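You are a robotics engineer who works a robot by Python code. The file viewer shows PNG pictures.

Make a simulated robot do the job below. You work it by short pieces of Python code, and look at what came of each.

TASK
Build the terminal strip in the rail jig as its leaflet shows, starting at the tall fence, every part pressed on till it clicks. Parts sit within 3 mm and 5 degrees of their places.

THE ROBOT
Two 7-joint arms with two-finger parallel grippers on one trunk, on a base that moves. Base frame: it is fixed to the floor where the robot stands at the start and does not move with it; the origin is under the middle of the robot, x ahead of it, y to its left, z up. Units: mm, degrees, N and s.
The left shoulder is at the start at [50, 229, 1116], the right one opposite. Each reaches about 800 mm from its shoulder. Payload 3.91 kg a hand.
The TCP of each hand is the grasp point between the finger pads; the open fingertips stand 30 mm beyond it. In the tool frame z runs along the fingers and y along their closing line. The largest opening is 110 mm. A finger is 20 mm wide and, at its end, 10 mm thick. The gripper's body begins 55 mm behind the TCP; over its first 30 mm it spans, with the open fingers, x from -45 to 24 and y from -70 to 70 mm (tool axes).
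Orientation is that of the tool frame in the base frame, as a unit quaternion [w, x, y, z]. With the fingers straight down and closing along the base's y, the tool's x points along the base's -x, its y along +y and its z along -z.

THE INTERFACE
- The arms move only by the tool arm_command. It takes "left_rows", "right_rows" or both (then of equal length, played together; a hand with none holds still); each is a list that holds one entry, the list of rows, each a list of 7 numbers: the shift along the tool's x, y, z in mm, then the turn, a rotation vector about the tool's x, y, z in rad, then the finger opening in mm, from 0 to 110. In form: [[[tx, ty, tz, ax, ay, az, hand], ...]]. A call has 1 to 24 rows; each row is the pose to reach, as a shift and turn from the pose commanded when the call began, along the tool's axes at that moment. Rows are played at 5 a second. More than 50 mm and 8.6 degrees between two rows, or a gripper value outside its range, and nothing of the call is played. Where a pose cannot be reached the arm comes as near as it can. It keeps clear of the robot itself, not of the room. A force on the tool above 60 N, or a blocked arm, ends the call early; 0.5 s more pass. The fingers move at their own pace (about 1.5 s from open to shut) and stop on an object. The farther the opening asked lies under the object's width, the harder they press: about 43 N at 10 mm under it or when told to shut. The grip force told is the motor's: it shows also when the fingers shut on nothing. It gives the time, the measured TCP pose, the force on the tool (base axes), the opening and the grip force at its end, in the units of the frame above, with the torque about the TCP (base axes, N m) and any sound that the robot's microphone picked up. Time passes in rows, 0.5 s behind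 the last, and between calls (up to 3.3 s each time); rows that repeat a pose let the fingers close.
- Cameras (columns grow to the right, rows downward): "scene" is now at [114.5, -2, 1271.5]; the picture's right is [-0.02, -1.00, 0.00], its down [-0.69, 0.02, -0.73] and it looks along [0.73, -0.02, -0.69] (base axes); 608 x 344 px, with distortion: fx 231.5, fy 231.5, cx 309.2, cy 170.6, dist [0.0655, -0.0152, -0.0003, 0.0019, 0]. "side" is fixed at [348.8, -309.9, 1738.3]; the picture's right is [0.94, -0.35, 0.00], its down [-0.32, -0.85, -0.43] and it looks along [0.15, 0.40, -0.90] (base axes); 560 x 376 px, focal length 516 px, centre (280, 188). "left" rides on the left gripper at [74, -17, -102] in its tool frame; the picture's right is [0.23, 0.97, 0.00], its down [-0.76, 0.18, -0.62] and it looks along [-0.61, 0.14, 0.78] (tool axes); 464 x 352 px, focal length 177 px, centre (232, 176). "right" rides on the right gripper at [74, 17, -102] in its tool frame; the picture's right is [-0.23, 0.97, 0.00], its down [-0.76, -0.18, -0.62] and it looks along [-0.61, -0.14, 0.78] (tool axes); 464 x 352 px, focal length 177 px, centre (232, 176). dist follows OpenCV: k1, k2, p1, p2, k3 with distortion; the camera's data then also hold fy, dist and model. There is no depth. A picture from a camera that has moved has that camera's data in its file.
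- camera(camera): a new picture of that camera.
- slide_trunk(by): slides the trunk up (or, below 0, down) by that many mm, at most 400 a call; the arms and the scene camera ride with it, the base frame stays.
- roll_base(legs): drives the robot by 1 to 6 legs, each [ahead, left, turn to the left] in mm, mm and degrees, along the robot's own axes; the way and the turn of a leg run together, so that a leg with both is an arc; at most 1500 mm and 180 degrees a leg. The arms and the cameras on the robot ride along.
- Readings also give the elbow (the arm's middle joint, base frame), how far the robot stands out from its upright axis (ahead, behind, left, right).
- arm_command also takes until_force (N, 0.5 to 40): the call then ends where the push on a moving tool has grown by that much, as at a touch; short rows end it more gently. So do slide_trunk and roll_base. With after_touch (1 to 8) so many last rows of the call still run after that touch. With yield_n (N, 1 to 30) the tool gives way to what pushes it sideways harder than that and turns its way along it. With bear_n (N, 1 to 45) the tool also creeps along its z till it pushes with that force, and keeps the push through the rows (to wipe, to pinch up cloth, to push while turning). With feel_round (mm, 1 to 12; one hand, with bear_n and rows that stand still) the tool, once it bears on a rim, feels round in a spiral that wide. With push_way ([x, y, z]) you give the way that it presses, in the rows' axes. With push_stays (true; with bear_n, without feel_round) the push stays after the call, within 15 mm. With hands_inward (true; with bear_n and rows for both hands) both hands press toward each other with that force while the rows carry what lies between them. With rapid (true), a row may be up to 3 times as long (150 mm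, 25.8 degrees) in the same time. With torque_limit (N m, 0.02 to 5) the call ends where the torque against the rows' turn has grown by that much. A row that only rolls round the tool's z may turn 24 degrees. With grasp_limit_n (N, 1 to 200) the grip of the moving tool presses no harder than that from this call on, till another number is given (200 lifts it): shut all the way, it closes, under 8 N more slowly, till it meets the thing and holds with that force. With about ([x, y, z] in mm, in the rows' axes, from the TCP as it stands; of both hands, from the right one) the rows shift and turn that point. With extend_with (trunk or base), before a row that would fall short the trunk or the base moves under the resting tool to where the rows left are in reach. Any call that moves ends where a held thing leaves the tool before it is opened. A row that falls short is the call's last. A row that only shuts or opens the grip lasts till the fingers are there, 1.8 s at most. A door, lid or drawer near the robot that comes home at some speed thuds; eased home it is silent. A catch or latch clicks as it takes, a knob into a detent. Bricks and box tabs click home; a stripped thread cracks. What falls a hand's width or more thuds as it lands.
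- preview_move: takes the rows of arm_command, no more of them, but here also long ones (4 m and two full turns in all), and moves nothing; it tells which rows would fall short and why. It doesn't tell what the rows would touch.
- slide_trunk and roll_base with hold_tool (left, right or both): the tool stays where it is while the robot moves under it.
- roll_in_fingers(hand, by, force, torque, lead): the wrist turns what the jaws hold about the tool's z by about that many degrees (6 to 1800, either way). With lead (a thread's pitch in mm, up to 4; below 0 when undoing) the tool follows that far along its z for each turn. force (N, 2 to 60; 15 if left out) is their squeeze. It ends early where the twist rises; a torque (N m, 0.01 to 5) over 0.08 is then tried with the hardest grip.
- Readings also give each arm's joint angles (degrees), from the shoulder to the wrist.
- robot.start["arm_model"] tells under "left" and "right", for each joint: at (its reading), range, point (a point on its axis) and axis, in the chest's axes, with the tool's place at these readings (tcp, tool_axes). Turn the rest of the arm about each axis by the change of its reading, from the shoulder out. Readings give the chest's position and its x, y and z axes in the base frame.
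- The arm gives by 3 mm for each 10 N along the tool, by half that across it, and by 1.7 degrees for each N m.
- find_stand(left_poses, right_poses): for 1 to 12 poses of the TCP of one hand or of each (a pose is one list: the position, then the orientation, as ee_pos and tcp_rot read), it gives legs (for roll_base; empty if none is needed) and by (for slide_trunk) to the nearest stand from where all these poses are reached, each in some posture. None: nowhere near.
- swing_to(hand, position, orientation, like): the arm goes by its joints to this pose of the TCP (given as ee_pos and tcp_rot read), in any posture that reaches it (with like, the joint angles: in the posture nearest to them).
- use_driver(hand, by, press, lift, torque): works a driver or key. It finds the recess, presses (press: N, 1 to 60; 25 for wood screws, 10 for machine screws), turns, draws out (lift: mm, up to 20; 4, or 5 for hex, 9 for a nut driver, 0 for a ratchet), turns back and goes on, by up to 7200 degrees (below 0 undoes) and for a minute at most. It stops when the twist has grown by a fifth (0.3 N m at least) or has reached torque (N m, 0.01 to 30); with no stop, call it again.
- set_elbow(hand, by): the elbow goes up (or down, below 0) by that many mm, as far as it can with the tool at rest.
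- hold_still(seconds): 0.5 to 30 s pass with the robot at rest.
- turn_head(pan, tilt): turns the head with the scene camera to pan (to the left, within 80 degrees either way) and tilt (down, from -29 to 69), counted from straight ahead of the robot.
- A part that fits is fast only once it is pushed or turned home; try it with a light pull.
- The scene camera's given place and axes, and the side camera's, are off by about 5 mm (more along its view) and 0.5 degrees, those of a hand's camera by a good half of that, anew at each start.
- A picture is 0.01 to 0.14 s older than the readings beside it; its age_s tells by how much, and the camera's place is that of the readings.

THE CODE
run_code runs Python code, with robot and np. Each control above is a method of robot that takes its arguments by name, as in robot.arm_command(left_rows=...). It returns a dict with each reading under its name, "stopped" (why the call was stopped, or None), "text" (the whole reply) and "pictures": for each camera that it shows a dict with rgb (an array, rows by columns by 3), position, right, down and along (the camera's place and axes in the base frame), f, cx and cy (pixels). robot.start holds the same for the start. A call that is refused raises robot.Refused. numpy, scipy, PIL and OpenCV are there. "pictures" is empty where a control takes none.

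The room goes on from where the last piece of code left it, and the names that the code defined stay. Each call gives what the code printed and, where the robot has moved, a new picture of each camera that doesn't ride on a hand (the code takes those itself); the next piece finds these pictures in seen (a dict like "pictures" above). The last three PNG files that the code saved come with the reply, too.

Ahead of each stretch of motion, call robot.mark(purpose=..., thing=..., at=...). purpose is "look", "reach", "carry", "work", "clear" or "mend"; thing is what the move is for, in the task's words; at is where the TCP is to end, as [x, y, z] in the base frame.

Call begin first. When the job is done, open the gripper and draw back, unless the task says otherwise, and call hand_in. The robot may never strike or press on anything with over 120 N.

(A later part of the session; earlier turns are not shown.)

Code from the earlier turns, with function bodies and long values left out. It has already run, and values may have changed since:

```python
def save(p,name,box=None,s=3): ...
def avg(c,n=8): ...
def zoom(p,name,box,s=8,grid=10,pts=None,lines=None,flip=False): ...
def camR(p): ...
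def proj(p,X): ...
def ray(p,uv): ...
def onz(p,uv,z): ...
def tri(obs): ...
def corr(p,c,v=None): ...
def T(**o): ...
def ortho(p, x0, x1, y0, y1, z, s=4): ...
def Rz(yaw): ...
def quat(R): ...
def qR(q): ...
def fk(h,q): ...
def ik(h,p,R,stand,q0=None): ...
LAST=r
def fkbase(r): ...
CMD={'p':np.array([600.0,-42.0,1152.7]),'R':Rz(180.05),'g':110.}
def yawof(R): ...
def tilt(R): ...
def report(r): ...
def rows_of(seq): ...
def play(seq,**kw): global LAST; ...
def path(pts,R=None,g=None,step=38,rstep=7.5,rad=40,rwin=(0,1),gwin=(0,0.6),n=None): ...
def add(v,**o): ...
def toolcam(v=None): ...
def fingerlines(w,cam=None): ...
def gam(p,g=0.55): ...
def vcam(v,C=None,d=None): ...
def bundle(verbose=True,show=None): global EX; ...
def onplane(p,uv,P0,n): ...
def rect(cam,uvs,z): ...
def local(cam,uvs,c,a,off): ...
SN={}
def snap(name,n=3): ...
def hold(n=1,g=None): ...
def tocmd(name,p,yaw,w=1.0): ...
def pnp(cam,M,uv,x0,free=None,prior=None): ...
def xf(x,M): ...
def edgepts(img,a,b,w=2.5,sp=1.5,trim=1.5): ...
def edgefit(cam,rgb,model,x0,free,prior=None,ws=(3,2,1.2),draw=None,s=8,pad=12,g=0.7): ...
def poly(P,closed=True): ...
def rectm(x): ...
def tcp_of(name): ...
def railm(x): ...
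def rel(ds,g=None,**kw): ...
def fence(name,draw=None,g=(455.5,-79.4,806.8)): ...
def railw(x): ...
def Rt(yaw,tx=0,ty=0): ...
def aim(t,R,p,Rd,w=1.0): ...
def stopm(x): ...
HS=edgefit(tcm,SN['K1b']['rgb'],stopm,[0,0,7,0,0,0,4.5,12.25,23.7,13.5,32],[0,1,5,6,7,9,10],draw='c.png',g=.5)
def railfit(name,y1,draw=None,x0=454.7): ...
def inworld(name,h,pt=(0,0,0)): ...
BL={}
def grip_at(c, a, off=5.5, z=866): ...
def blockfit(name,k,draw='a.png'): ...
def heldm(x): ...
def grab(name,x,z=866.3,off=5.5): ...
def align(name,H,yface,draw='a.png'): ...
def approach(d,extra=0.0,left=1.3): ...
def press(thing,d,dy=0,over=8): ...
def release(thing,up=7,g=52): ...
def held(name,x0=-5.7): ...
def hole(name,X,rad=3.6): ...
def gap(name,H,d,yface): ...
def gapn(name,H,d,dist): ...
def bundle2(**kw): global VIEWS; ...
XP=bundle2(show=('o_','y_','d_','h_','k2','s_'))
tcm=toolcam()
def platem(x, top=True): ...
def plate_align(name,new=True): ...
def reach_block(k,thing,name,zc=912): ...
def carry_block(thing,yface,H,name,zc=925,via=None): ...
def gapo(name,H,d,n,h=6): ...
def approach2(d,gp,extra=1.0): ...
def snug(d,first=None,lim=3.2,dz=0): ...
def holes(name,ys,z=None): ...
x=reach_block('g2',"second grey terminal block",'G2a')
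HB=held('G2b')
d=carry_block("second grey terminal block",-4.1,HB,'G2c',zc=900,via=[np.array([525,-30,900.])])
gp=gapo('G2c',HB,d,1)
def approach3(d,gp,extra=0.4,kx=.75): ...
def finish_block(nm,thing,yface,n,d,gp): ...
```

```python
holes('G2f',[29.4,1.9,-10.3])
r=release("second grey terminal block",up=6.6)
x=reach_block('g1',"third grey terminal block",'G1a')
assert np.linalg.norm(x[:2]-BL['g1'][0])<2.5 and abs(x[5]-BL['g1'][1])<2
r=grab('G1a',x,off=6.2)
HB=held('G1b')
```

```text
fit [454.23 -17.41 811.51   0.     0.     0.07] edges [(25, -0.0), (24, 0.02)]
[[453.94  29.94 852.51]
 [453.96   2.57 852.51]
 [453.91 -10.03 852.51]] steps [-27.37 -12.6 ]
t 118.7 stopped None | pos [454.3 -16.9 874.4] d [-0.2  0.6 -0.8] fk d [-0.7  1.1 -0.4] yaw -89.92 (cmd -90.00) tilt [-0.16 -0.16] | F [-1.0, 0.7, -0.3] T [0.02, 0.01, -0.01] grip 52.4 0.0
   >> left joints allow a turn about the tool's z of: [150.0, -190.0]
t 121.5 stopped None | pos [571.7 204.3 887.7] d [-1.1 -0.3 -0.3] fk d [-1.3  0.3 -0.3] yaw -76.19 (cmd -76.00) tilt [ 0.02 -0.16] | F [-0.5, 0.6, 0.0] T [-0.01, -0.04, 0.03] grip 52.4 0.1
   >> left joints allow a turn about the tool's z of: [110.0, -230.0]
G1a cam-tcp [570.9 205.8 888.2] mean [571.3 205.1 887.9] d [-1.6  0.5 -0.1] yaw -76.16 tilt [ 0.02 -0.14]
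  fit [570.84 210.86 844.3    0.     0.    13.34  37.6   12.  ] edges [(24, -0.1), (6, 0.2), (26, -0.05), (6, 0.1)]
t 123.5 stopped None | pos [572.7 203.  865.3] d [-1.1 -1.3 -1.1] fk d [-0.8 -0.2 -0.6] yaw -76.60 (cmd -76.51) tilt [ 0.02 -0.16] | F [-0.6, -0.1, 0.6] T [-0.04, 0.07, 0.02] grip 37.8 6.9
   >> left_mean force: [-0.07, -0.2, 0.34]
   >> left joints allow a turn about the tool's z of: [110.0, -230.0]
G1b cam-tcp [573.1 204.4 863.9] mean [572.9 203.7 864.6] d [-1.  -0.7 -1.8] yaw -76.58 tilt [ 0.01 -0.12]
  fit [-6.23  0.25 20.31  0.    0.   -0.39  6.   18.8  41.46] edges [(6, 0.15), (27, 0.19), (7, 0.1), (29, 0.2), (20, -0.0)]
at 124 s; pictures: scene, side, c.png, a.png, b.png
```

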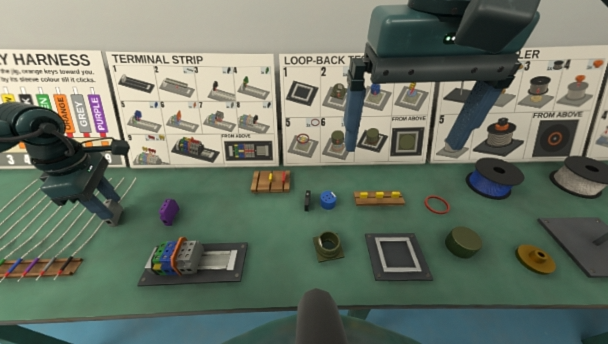

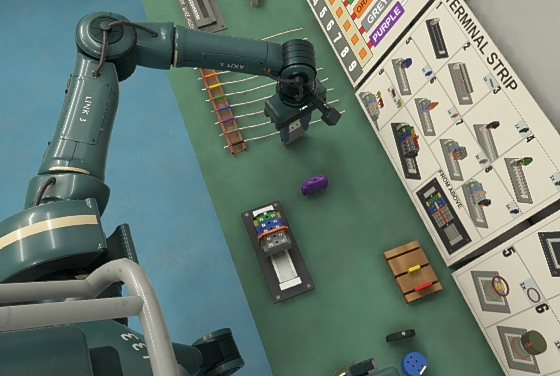

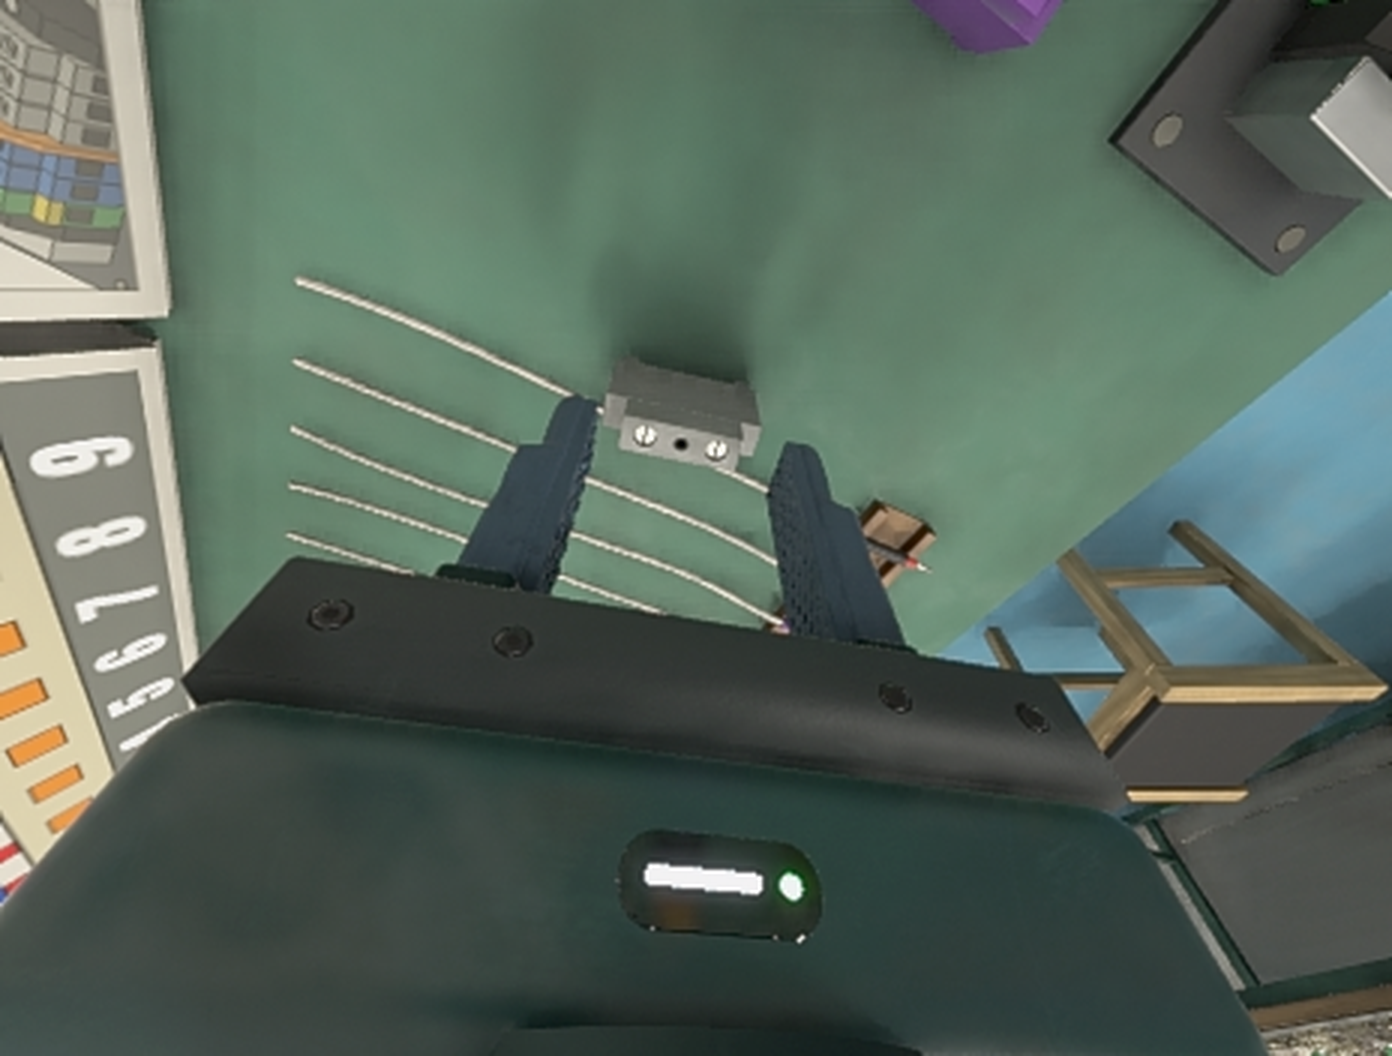

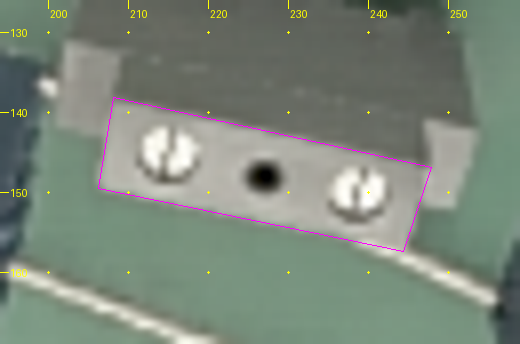

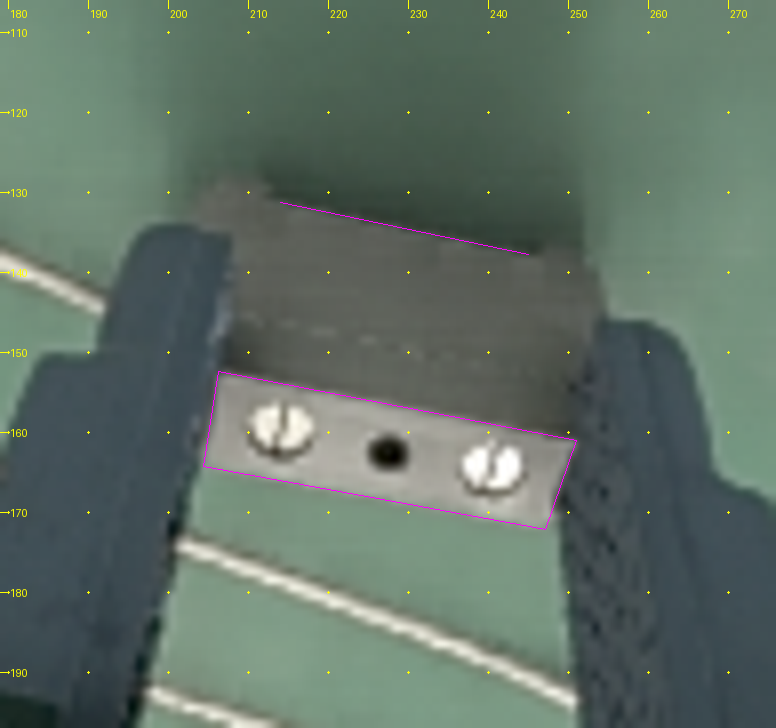

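```python
HB[2]=21.1; HB=edgefit(tcm,SN['G1b']['rgb'],heldm,HB,[0,5,8],ws=(2,1.2))
d=carry_block("third grey terminal block",-16.5,HB,'G1c',zc=944)
gp=gapo('G1c',HB,d,2); gap('G1c',HB,d-[0,0,.6],-16.5)
```

```text
fit [-6.76  0.25 21.1   0.    0.   -0.32  6.   18.8  41.81] edges [(6, -0.15), (27, 0.13), (6, 0.15), (29, 0.16), (20, -0.0)]
t 127.5 stopped None | pos [455.8 -32.8 884.4] d [0.1 1.  0.7] fk d [-0.8  0.5  0.6] yaw -90.16 (cmd -90.00) tilt [0.16 0.32] | F [0.0, -0.5, 0.0] T [-0.01, 0.0, 0.0] grip 37.3 28.4
   >> left joints allow a turn about the tool's z of: [150.0, -190.0]
G1c cam-tcp [454.8 -32.5 884.3] mean [455.3 -32.7 884.3] d [-0.4  1.1  0.6] yaw -90.07 tilt [0.1  0.27]
  fit [454.17 -32.65 811.64   0.     0.     0.41] edges [(11, 0.0), (11, -0.01)]
  fit [-6.75  0.25 21.1   0.    0.   -0.3   6.   18.8  41.88] edges [(6, -0.0), (25, 0.1), (6, 0.2), (29, -0.0), (20, -0.01)]
  to go [ -1.     3.17 -10.04] yaw err -0.48
  fit [454.5    9.93 862.84   0.     0.     0.  ] edges [(19, 0.2), (19, -0.2)]
  gap 3.90
  neighbour hole [453.94  -9.91 852.64] own hole [454.95 -25.85 863.27] gap 3.94 dx -1.00
at 128 s; pictures: scene, side, a.png, b.png
```

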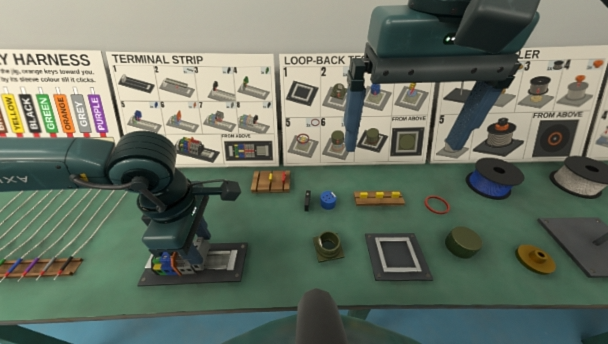

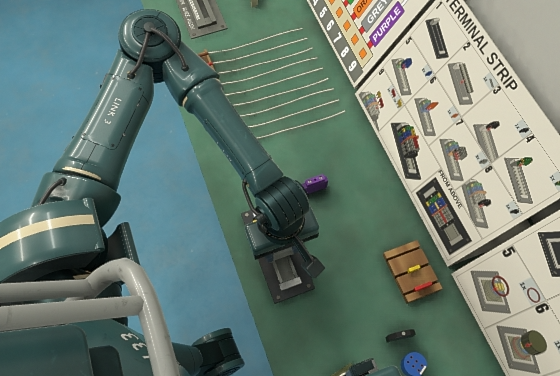

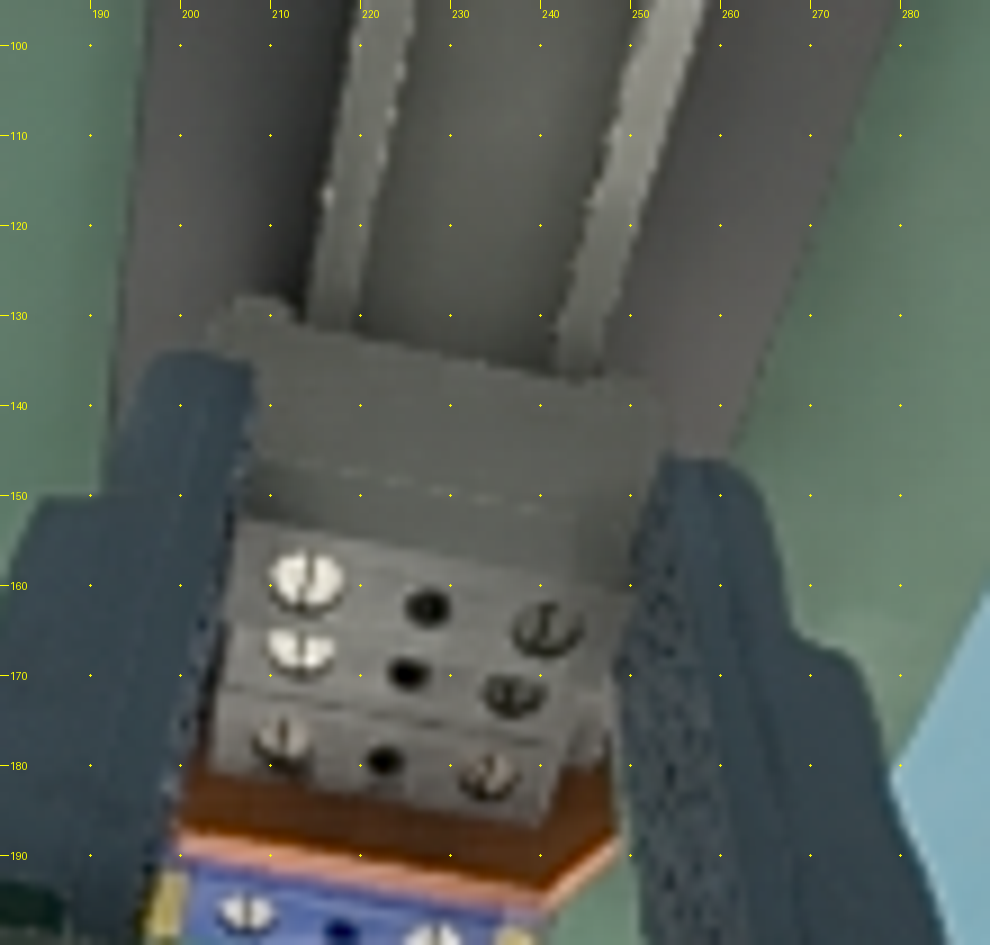

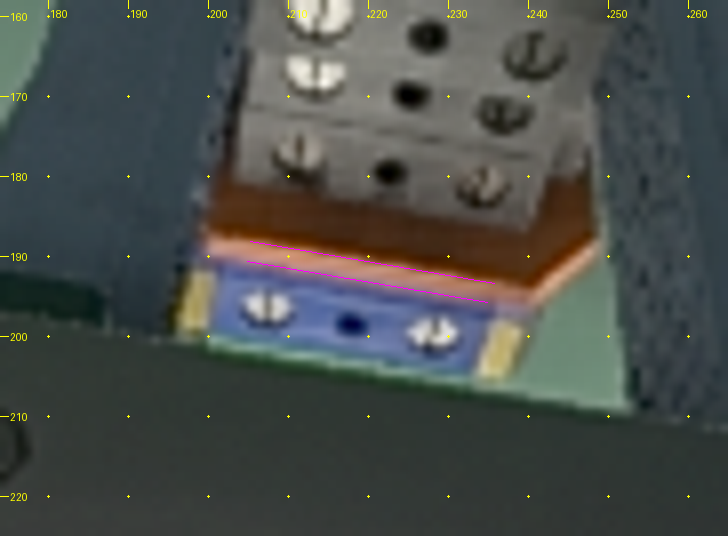

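```python
def railfit(name,y1=None,draw=None,x0=454.4):
    cam=vcam(name); ty=SN[name]['tcp'][1]; y1=ty-7 if y1 is None or abs(y1-(ty-18))<1e-6 else y1
    def m(x):
        return [xf(x,s) for s in ([[17.5,-70-ty,0],[17.5,y1-ty,0]],[[-17.5,-70-ty,0],[-17.5,y1-ty,0]])]
    return edgefit(cam,SN[name]['rgb'],m,[x0,ty,811,0,0,0.03],[0,2],draw=draw,ws=(3,2,1.2))
finish_block('G1',"third grey terminal block",-16.5,2,d,3.9)
```

```text
t 129.4 stopped None | pos [454.2 -29.2 874.5] d [-0.7  0.3 -0.8] fk d [-1.2  0.4 -0.1] yaw -90.16 (cmd -90.00) tilt [ 0.16 -0.  ] | F [0.0, -2.9, 0.0] T [-0.13, 0.0, 0.0] grip 37.3 28.4
   >> left_mean force: [-0.23, -1.91, 0.1]
   >> left joints allow a turn about the tool's z of: [150.0, -190.0]
G1d cam-tcp [453.3 -27.1 874.7] mean [453.8 -28.1 874.6] d [-1.2  1.3 -0.6] yaw -90.19 tilt [0.06 0.04]
  fit [453.75 -28.14 811.06   0.     0.     0.03] edges [(24, -0.01), (24, 0.0)]
  fit [-6.82  0.25 21.1   0.    0.   -0.25  6.   18.8  41.97] edges [(6, -0.05), (16, -0.01), (6, 0.2), (29, 0.0), (20, 0.0)]
  to go [ 0.15 -1.16 -0.86] yaw err -0.22
  fit [454.5   10.34 862.26   0.     0.     0.  ] edges [(20, 0.2), (20, -0.2)]
  gap -0.05
t 131.1 stopped None | pos [452.9 -29.6 873.4] d [-1.7 -0.4  6.5] fk d [-0.2 -1.2  6.3] yaw -90.16 (cmd -90.00) tilt [0.08 0.08] | F [-1.0, -0.8, 17.4] T [0.0, 0.15, 0.04] grip 37.3 28.7
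   >> left_mean force: [-1.27, -0.44, 17.24]
   >> left joints allow a turn about the tool's z of: [150.0, -190.0]
   >> heard: snap
G1f cam-tcp [453.6 -30.1 873.6] mean [453.2 -29.8 873.5] d [-1.4 -0.6  6.6] yaw -90.10 tilt [0.07 0.1 ]
  fit [453.25 -29.83 811.27   0.     0.     0.03] edges [(23, -0.0), (22, 0.01)]
  fit [-7.02  0.25 21.1   0.    0.   -0.89  6.   18.8  42.27] edges [(6, -0.1), (25, -0.64), (6, 0.25), (29, -0.26), (19, -0.03)]
  to go [0.18 0.49 0.44] yaw err -0.13
  fit [454.5    9.28 862.47   0.     0.     0.  ] edges [(20, 0.1), (20, -0.2)]
  gap 0.54
at 131 s; pictures: scene, side, a.png, b.png
```

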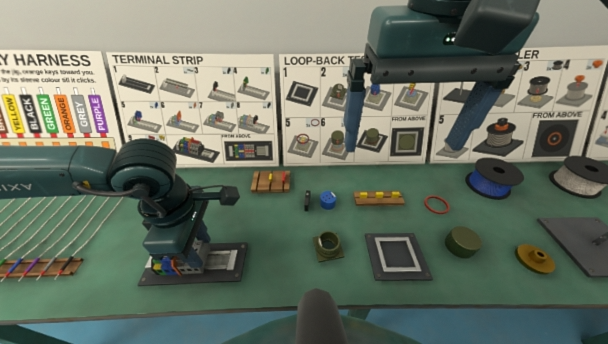

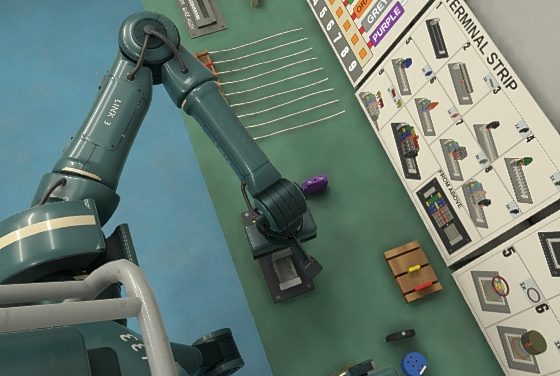

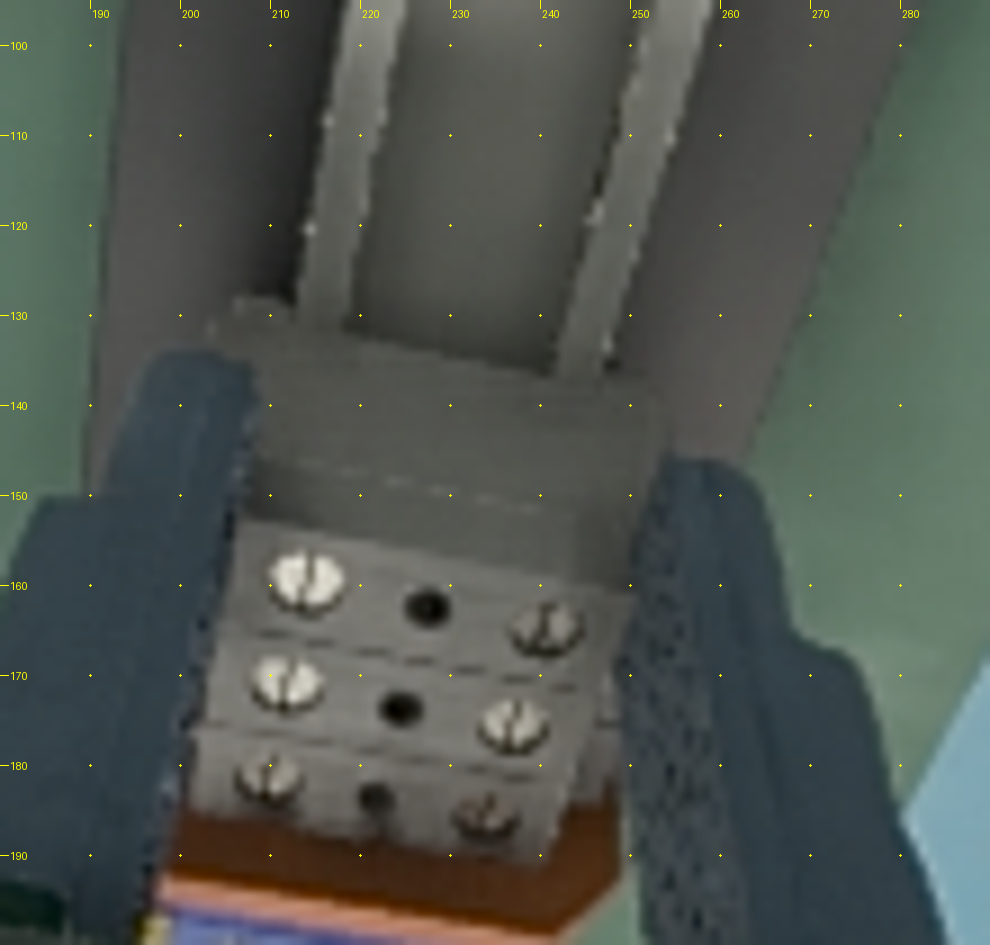

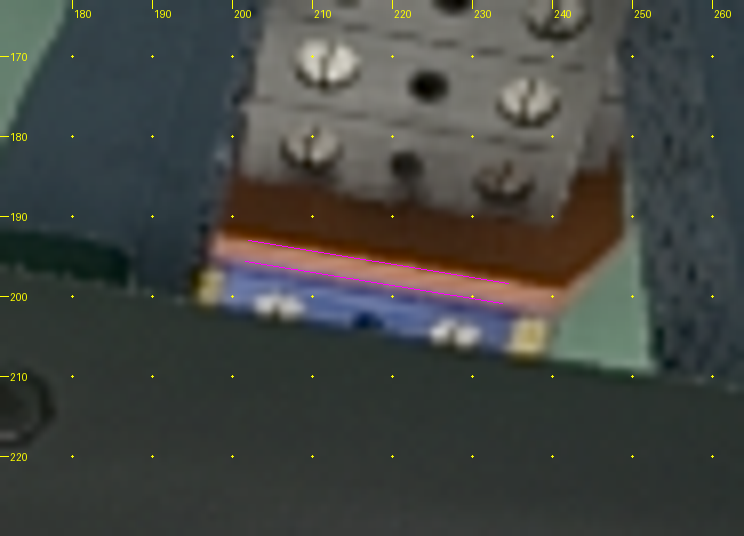

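```python
holes('G1f',[1.5,-10.7,-23])
Q=[onz(vcam('B2a'),uv,821.5) for uv in [(131.5,10),(204,27)]]; dq=Q[0]-Q[1]; ak=np.degrees(np.arctan2(dq[1],dq[0])); print(Q,ak)
print('blue cylinder top',tri([(vcam('side'),(414,363)),(vcam('L0'),(110,48)),(vcam('S1'),(328,197))]))
assert -12<ak<0
r=release("third grey terminal block",up=6.4,g=52)
q,Rq=grip_at(XP['k2'],ak,off=7.3,z=880)
robot.mark(purpose="reach",thing="second black end stop",at=[float(q[0]),float(q[1]),842.5])
seq=path([np.r_[CMD['p'][:2]+[0,-3],902],np.r_[q[:2],902],q],R=Rq,g=64,step=34,rad=20,rwin=(.3,.9),gwin=(.3,.8))
pv=robot.preview_move(left_rows=[rows_of(seq)])['text']; print(pv); assert pv.startswith('every row')
r=play(seq+[seq[-1]])
p=snap('K2a'); save(gam(p,.8),'c.png',s=2.5)
t,R=tcp_of('K2a'); g0=R.T@(np.r_[XP['k2'][:2],834.9]-t)
xk=edgefit(tcm,p['rgb'],stopm,[*g0,0,0,0,*HS[6:]],[0,1,5],draw='a.png',g=.5,pad=20)
print(t+R@xk[:3],yawof(R)-xk[5])
```

```text
fit [453.25 -29.83 811.27   0.     0.     0.03] edges [(23, -0.0), (22, 0.01)]
[[452.93   2.59 852.27]
 [452.97 -10.55 852.27]
 [452.87 -22.97 852.27]] steps [-13.14 -12.42]
[array([ 626.09671057, -235.31927401,  821.5       ]), array([ 575.97038515, -227.20901088,  821.5       ])] -9.190610305748063
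blue cylinder top (array([ 596.98566578, -285.68177892,  828.63532391]), [array([-0.2,  0.5]), array([0.6, 0. ]), array([ 0.2, -0.4])])
t 132.1 stopped None | pos [454.9 -29.4 871.9] d [-0.   0.3 -1.4] fk d [-0.3 -0.4 -0.4] yaw -90.16 (cmd -90.00) tilt [0.08 0.08] | F [-0.1, 0.6, 0.4] T [0.01, 0.01, 0.03] grip 52.4 0.0
   >> left joints allow a turn about the tool's z of: [150.0, -190.0]
every row is in reach
t 135.0 stopped None | pos [ 598.2 -242.7  880.7] d [-1.6  0.5  0.7] fk d [-0.8  0.6  0.8] yaw -99.24 (cmd -99.19) tilt [-0.04 -0.48] | F [0.5, 0.3, 0.0] T [-0.02, -0.01, -0.01] grip 64.4 0.0
   >> left joints allow a turn about the tool's z of: [140.0, -220.0]
K2a cam-tcp [ 597.7 -241.2  880.8] mean [ 597.9 -241.9  880.8] d [-1.9  1.2  0.8] yaw -99.16 tilt [-0.05 -0.43]
  fit [-6.43 -0.63 45.81  0.    0.   -0.42  4.58 12.02 23.7  13.5  32.69] edges [(4, 0.0), (12, -0.05), (4, -0.1), (12, -0.16), (5, -0.01), (6, 0.01), (18, 0.1)]
[ 599.54904728 -236.03393356  834.90189024] -98.73923626533104
at 135 s; pictures: scene, side, c.png, a.png
```

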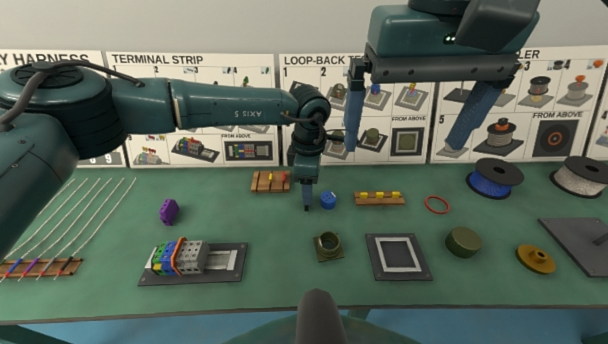

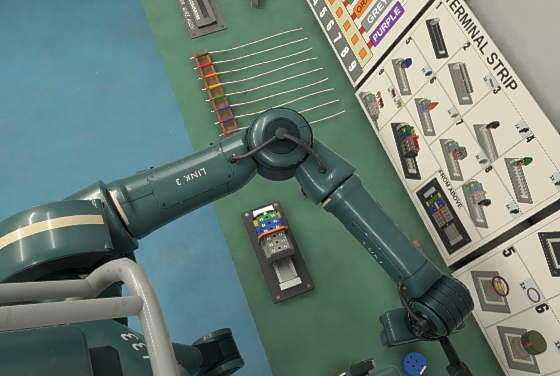

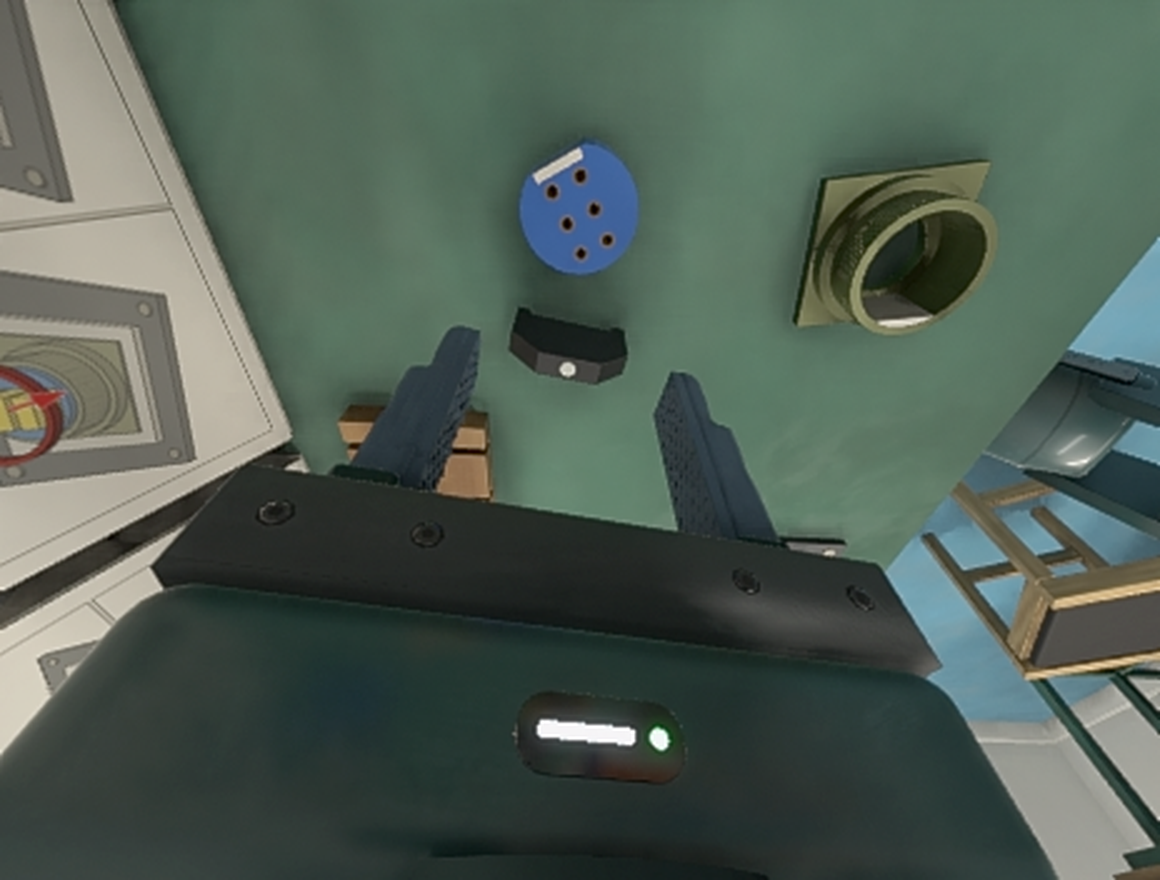

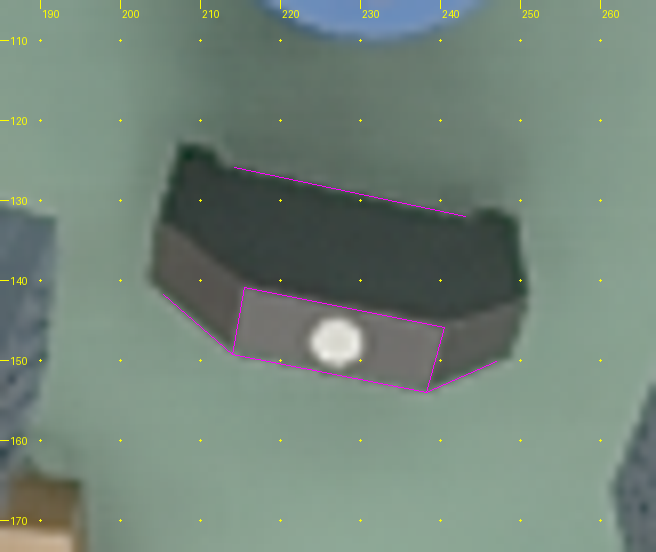

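```python
c=t+R@xk[:3]; pd,Rd=grip_at(c,yawof(R)-xk[5]+90,7.1,842.0)
q,Rq=aim(t,R,pd,Rd)
seq=path([q+[0,0,24],q],R=Rq,g=57,step=12,rwin=(0,.5),gwin=(.3,1))
r=play(seq+[seq[-1]])
p=snap('K2b'); h=edgefit(tcm,p['rgb'],stopm,[-7.1,0.25,p['tcp'][2]-834.9,0,0,0,*HS[6:]],[0,1,5],draw='a.png',g=.5,pad=20)
e=-7.1-h[0]; print('offset error',e)
dq=-CMD['R'][:,0]*e if abs(e)>0.5 else np.zeros(3)
r=play(([(CMD['p']+dq,CMD['R'],57)]*2 if abs(e)>0.5 else [])+[(CMD['p']+dq,CMD['R'],0)],grasp_limit_n=7.5)
p=snap('K2c'); HK=edgefit(tcm,p['rgb'],stopm,[-7.1,0.25,p['tcp'][2]-834.9,0,0,0,*HS[6:]],[0,1,5],draw='b.png',g=.5,pad=20)
```

```text
t 136.6 stopped None | pos [ 599.6 -243.3  841.4] d [-0.8  1.   0.2] fk d [0.  0.7 0.1] yaw -98.67 (cmd -98.77) tilt [-0.07  0.09] | F [-0.3, 0.5, 0.4] T [0.02, 0.02, -0.02] grip 56.0 0.0
   >> left joints allow a turn about the tool's z of: [140.0, -200.0]
K2b cam-tcp [ 598.5 -242.8  840.9] mean [ 599.1 -243.   841.1] d [-1.3  1.2 -0.1] yaw -98.68 tilt [-0.05  0.15]
  fit [-7.31  0.34  6.24  0.    0.    0.24  4.58 12.02 23.7  13.5  32.69] edges [(4, 0.06), (14, 0.03), (5, 0.05), (17, -0.05), (7, -0.01), (8, -0.01), (22, 0.05)]
offset error 0.2080804360306363
t 138.2 stopped None | pos [ 599.6 -243.2  841.5] d [-0.8  1.1  0.3] fk d [0.  0.7 0.1] yaw -98.67 (cmd -98.77) tilt [-0.07  0.09] | F [0.0, 0.5, 0.1] T [-0.03, 0.02, -0.01] grip 47.5 8.9
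   >> left_mean force: [-0.03, 0.15, -0.07]
   >> left joints allow a turn about the tool's z of: [140.0, -200.0]
K2c cam-tcp [ 598.5 -242.7  840.9] mean [ 599.1 -242.9  841.2] d [-1.3  1.3 -0.1] yaw -98.67 tilt [-0.05  0.15]
  fit [-7.22  0.27  6.29  0.    0.    0.03  4.58 12.02 23.7  13.5  32.69] edges [(4, -0.0), (14, 0.0), (5, -0.15), (17, -0.06), (7, -0.0), (8, 0.07), (22, 0.05)]
at 138 s; pictures: scene, side, a.png, b.png
```

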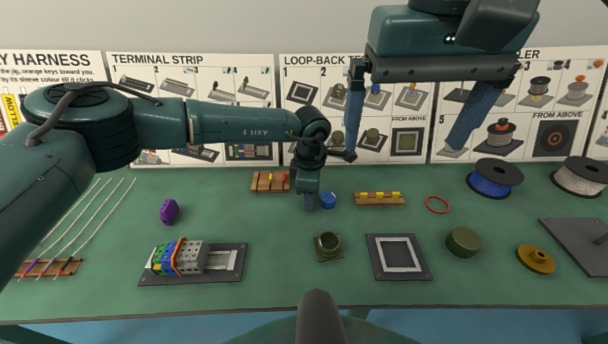

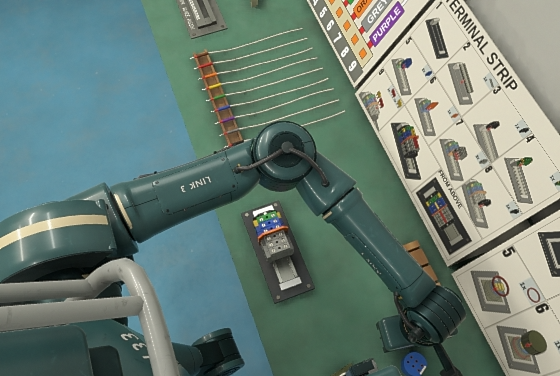

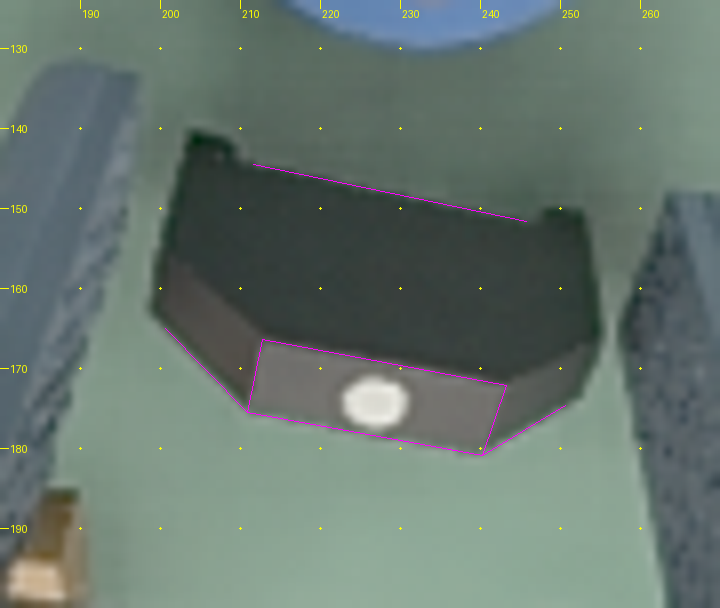

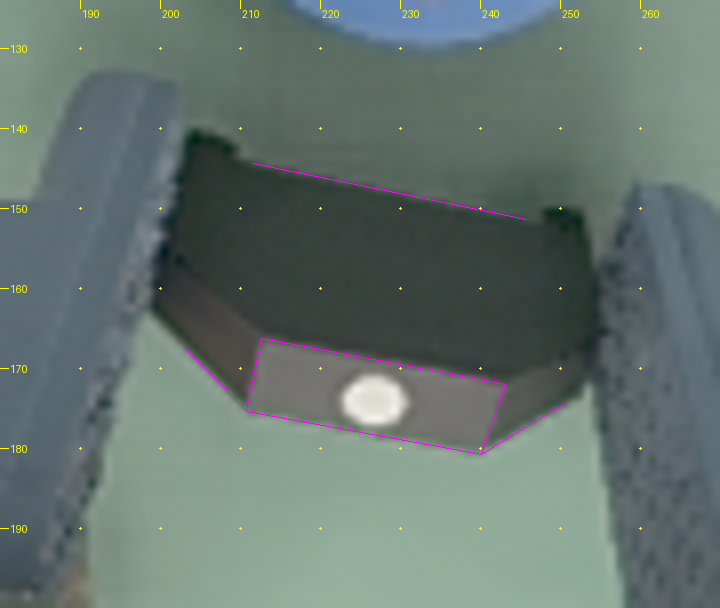

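```python
robot.mark(purpose="carry",thing="second black end stop",at=[454.5,-40.8,850])
p0=CMD['p']; hov=np.array([455.1,-46.3,860])
seq=hold(1)+path([np.r_[p0[:2],882],[455.1,-54,882],hov],R=Rt(-90,0,.05),step=30,rad=20,rwin=(.25,.8))
r=play(seq+[seq[-1]],grasp_limit_n=32)
def stop_align(name):
    p=snap(name); xr=railfit(name,p['tcp'][1]-3)
    h=edgefit(tcm,p['rgb'],stopm,HK,[0,1,5,10],ws=(1.5,1.2))
    u=inworld(name,HK,(0,0,32.7)); b=inworld(name,HK,(-4.55,0,15)); z=xr[2]+41.2
    a=onz(vcam(name),hole(name,[xr[0],-22.9,z],3.4),z)
    d=np.array([xr[0]-u[0],a[1]-6.1-b[1],xr[2]-u[2]]); print('  grey hole',a.round(1),'to go',d.round(2))
    zoom(gam(p,.6),'b.png',(170,80,300,210),s=9); return d
d=stop_align('K2d'); fence('K2d',g=(454,-79.4,806.8))
```

```text
t 141.5 stopped None | pos [452.5 -46.6 859. ] d [-2.6 -0.3 -1. ] fk d [-2.  -0.7  0.4] yaw -89.84 (cmd -90.00) tilt [-0.16 -0.16] | F [0.5, -0.1, 0.2] T [-0.01, 0.02, 0.05] grip 47.2 23.9
   >> left joints allow a turn about the tool's z of: [160.0, -180.0]
K2d cam-tcp [453.5 -47.  860.7] mean [453.  -46.8 859.9] d [-2.1 -0.5 -0.1] yaw -89.84 tilt [-0.24 -0.06]
  fit [453.78 -46.79 813.32   0.     0.     0.03] edges [(13, 0.0), (12, -0.05)]
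  fit [-7.3   0.26  6.29  0.    0.    0.31  4.58 12.02 23.7  13.5  32.74] edges [(5, 0.05), (14, -0.04), (5, -0.05), (16, -0.09), (5, 0.35), (8, -0.04), (17, 0.02)]
  grey hole [453.6 -24.6 854.5] to go [ 1.2   4.36 -7.56]
  fit [453.63 -79.92 807.28   0.     0.     0.45  40.    12.4 ] edges [(8, 0.01), (31, -0.01), (9, 0.01)]
at 142 s; pictures: scene, side, b.png
```

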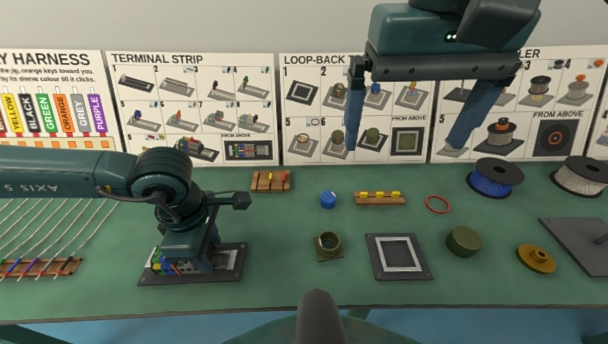

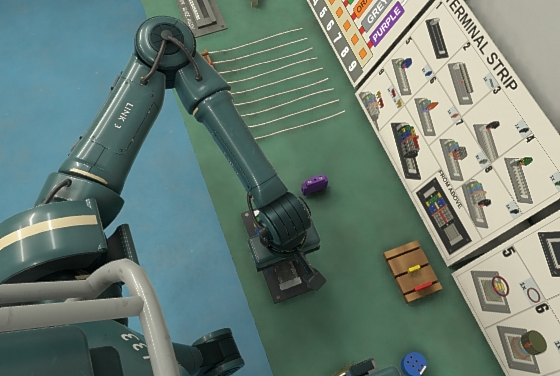

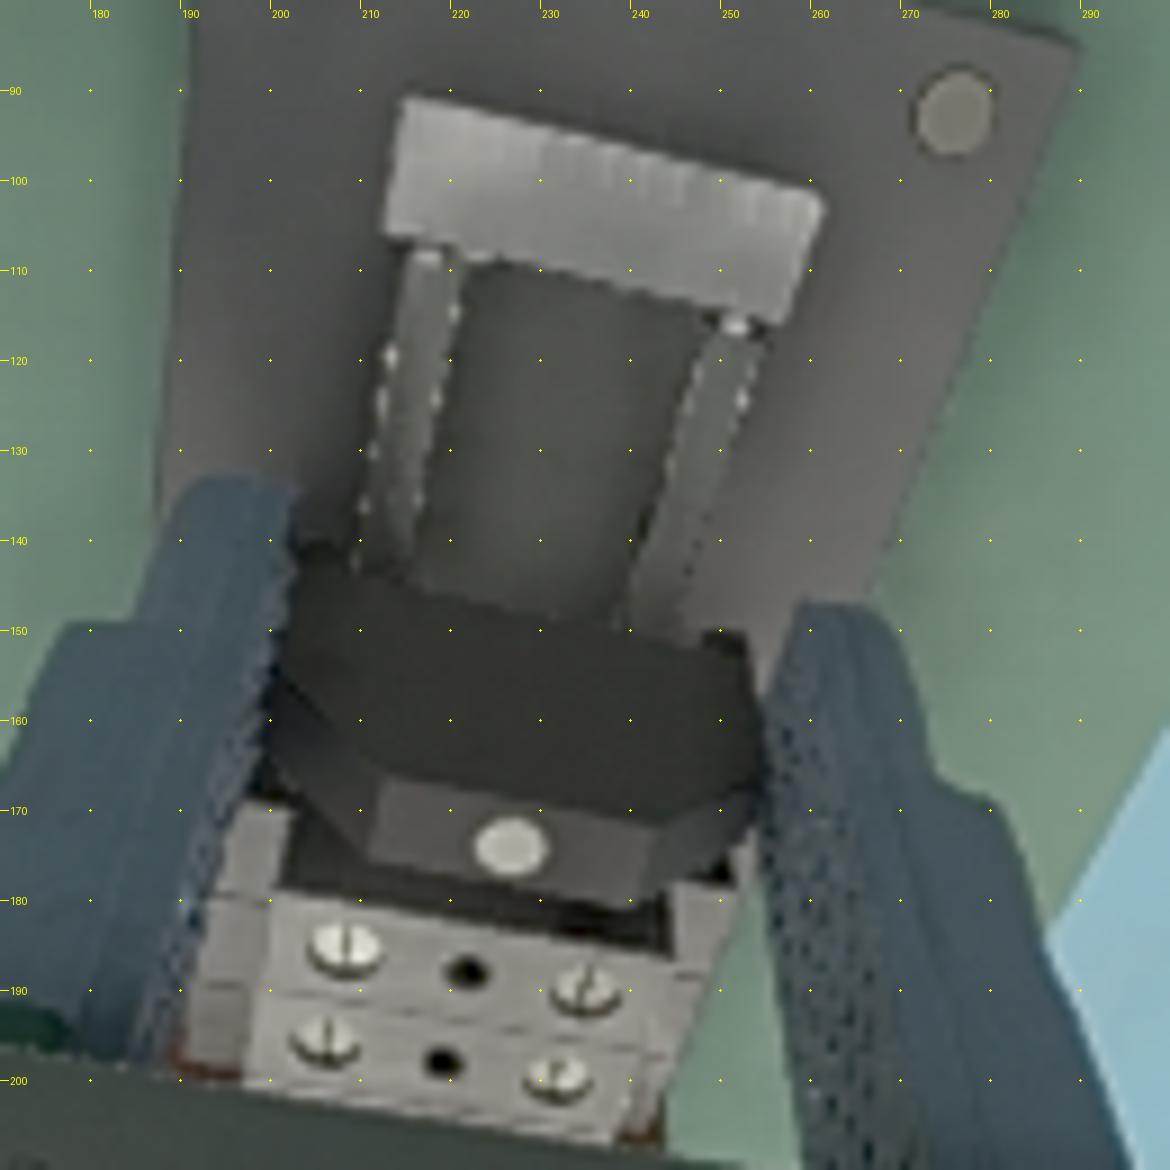

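```python
def stop_align(name,new=True):
    p=snap(name) if new else SN[name]; xf_=fence(name,g=(454,-79.4,806.8)); zr=xf_[2]+4.1
    xr=railfit(name,p['tcp'][1]-3)
    h=edgefit(tcm,p['rgb'],stopm,HK,[0,1,5,10],ws=(1.5,1.2))
    u=inworld(name,HK,(0,0,32.7)); b=inworld(name,HK,(-4.55,0,15)); z=zr+41.3
    a=onz(vcam(name),hole(name,[xr[0],-22.9,z],3.4),z)
    d=np.array([xr[0]-u[0],a[1]-6.1-b[1],zr-u[2]]); print('  grey hole',a.round(1),'to go',d.round(2))
    zoom(gam(p,.6),'b.png',(170,80,300,210),s=9); return d
d=stop_align('K2d',False)
r=approach3(d,d[1],extra=0.2,kx=.3)
d=stop_align('K2e')
```

```text
fit [453.63 -79.92 807.28   0.     0.     0.45  40.    12.4 ] edges [(8, 0.01), (31, -0.01), (9, 0.01)]
  fit [453.78 -46.79 813.32   0.     0.     0.03] edges [(13, 0.0), (12, -0.05)]
  fit [-7.3   0.26  6.29  0.    0.    0.31  4.58 12.02 23.7  13.5  32.74] edges [(5, 0.05), (14, -0.04), (5, -0.05), (16, -0.09), (5, 0.35), (8, -0.04), (17, 0.02)]
  grey hole [453.4 -22.9 852.7] to go [ 1.2   6.03 -9.5 ]
t 143.4 stopped None | pos [454.2 -40.7 852.3] d [-1.3 -0.6  0.2] fk d [-1.2 -0.9  0.6] yaw -89.84 (cmd -90.00) tilt [-0.16 -0.16] | F [-0.7, -2.1, -0.7] T [-0.05, 0.01, 0.03] grip 47.2 23.9
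   >> left_mean force: [-0.34, -2.71, -0.18]
   >> left joints allow a turn about the tool's z of: [150.0, -190.0]
K2e cam-tcp [453.5 -40.1 851.3] mean [453.8 -40.4 851.8] d [-1.6 -0.3 -0.3] yaw -89.78 tilt [-0.19 -0.13]
  fit [453.42 -78.86 806.72   0.     0.     0.2   40.    12.4 ] edges [(9, 0.0), (33, 0.0), (10, -0.0)]
  fit [453.33 -40.38 812.35   0.     0.     0.03] edges [(19, 0.0), (18, -0.11)]
  fit [-7.27  0.38  6.29  0.    0.   -0.09  4.58 12.02 23.7  13.5  33.58] edges [(2, -0.14), (13, 0.02), (4, -0.11), (10, 0.07), (6, 0.23), (8, 0.02), (14, 0.3)]
  grey hole [453.2 -21.9 852.1] to go [-0.08  0.67 -1.99]
at 143 s; pictures: scene, side, b.png
```

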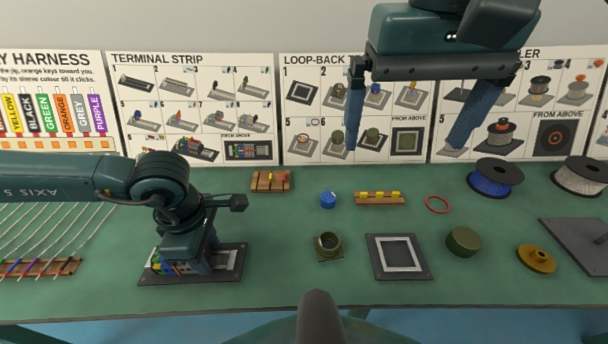

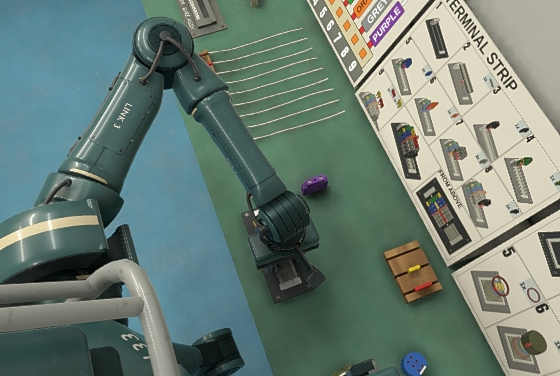

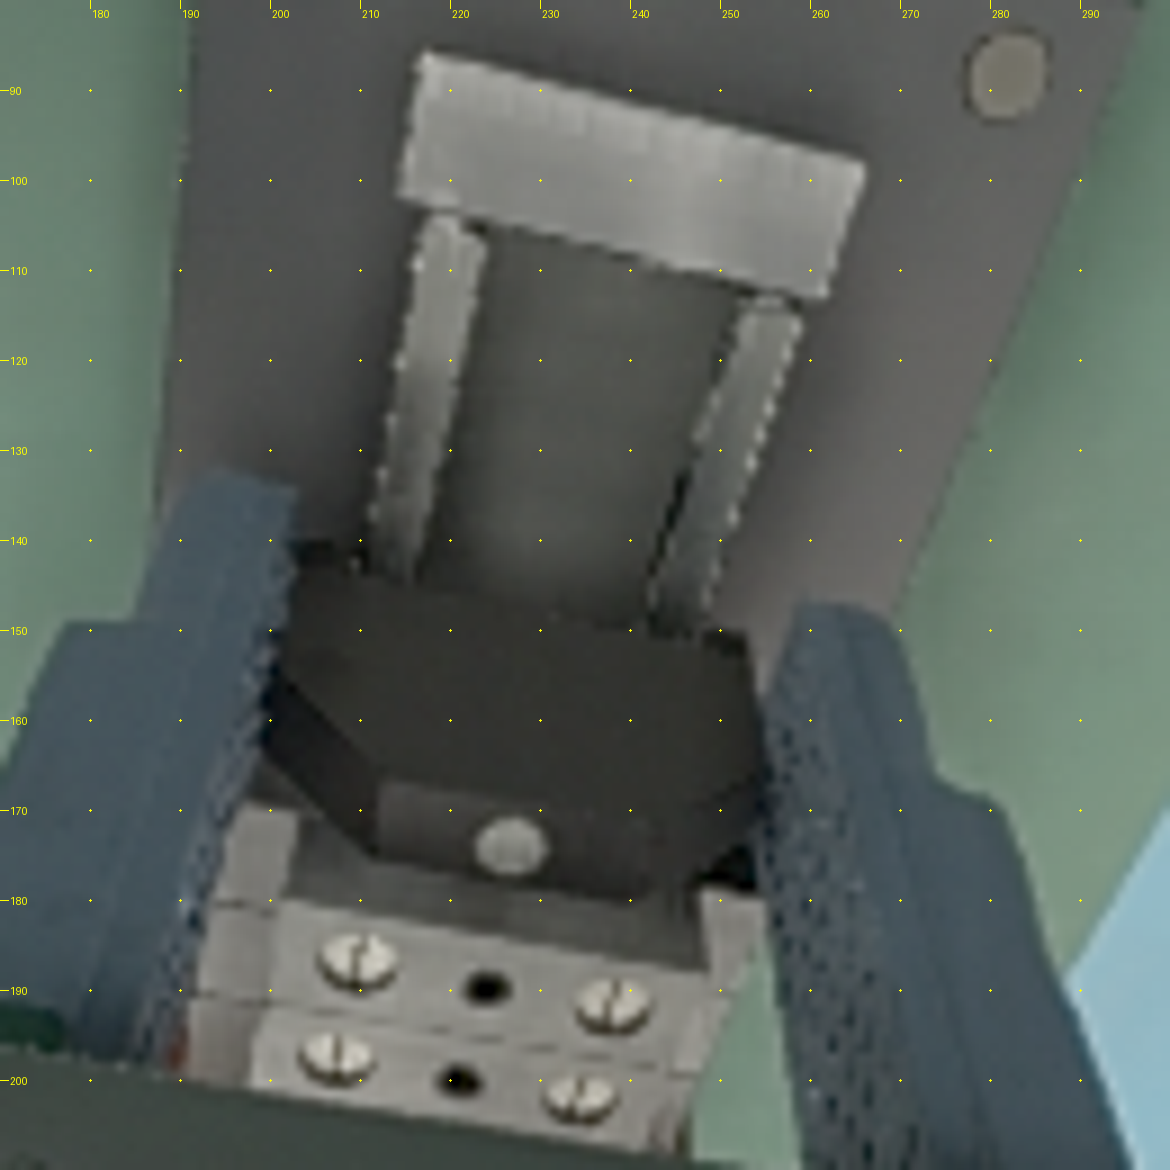

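```python
r=press("second black end stop",d,0.15,over=7.5)
d=stop_align('K2f')
zoom(gam(SN['Oa'],.8),'a.png',(190,5,300,125),s=10)
zoom(gam(SN['G3a'],.9),'c.png',(0,205,65,245),s=16,grid=0)
```

```text
t 145.1 stopped None | pos [455.1 -41.8 851.1] d [ 0.1 -1.9  8.5] fk d [-0.4 -2.9  7.2] yaw -89.84 (cmd -90.00) tilt [0.16 0.  ] | F [-0.3, -3.2, 16.6] T [0.06, 0.06, 0.11] grip 47.2 24.1
   >> left_mean force: [-0.59, -2.55, 16.37]
   >> left joints allow a turn about the tool's z of: [160.0, -190.0]
   >> heard: snap
K2f cam-tcp [453.9 -40.5 849.5] mean [454.5 -41.1 850.3] d [-0.5 -1.2  7.7] yaw -89.84 tilt [0.12 0.01]
  fit [454.35 -79.33 807.25   0.     0.    -0.16  40.    12.4 ] edges [(9, -0.01), (33, -0.0), (10, 0.03)]
  fit [454.52 -41.15 811.7    0.     0.     0.03] edges [(18, -0.01), (18, 0.1)]
  fit [-7.39  0.53  6.29  0.    0.   -0.36  4.58 12.02 23.7  13.5  33.84] edges [(2, -0.63), (15, 0.15), (4, -0.28), (8, 0.29), (5, -0.17), (8, 0.11), (19, 0.04)]
  grey hole [454.1 -22.7 852.7] to go [0.21 0.61 0.03]
at 145 s; pictures: scene, side, b.png, a.png, c.png
```

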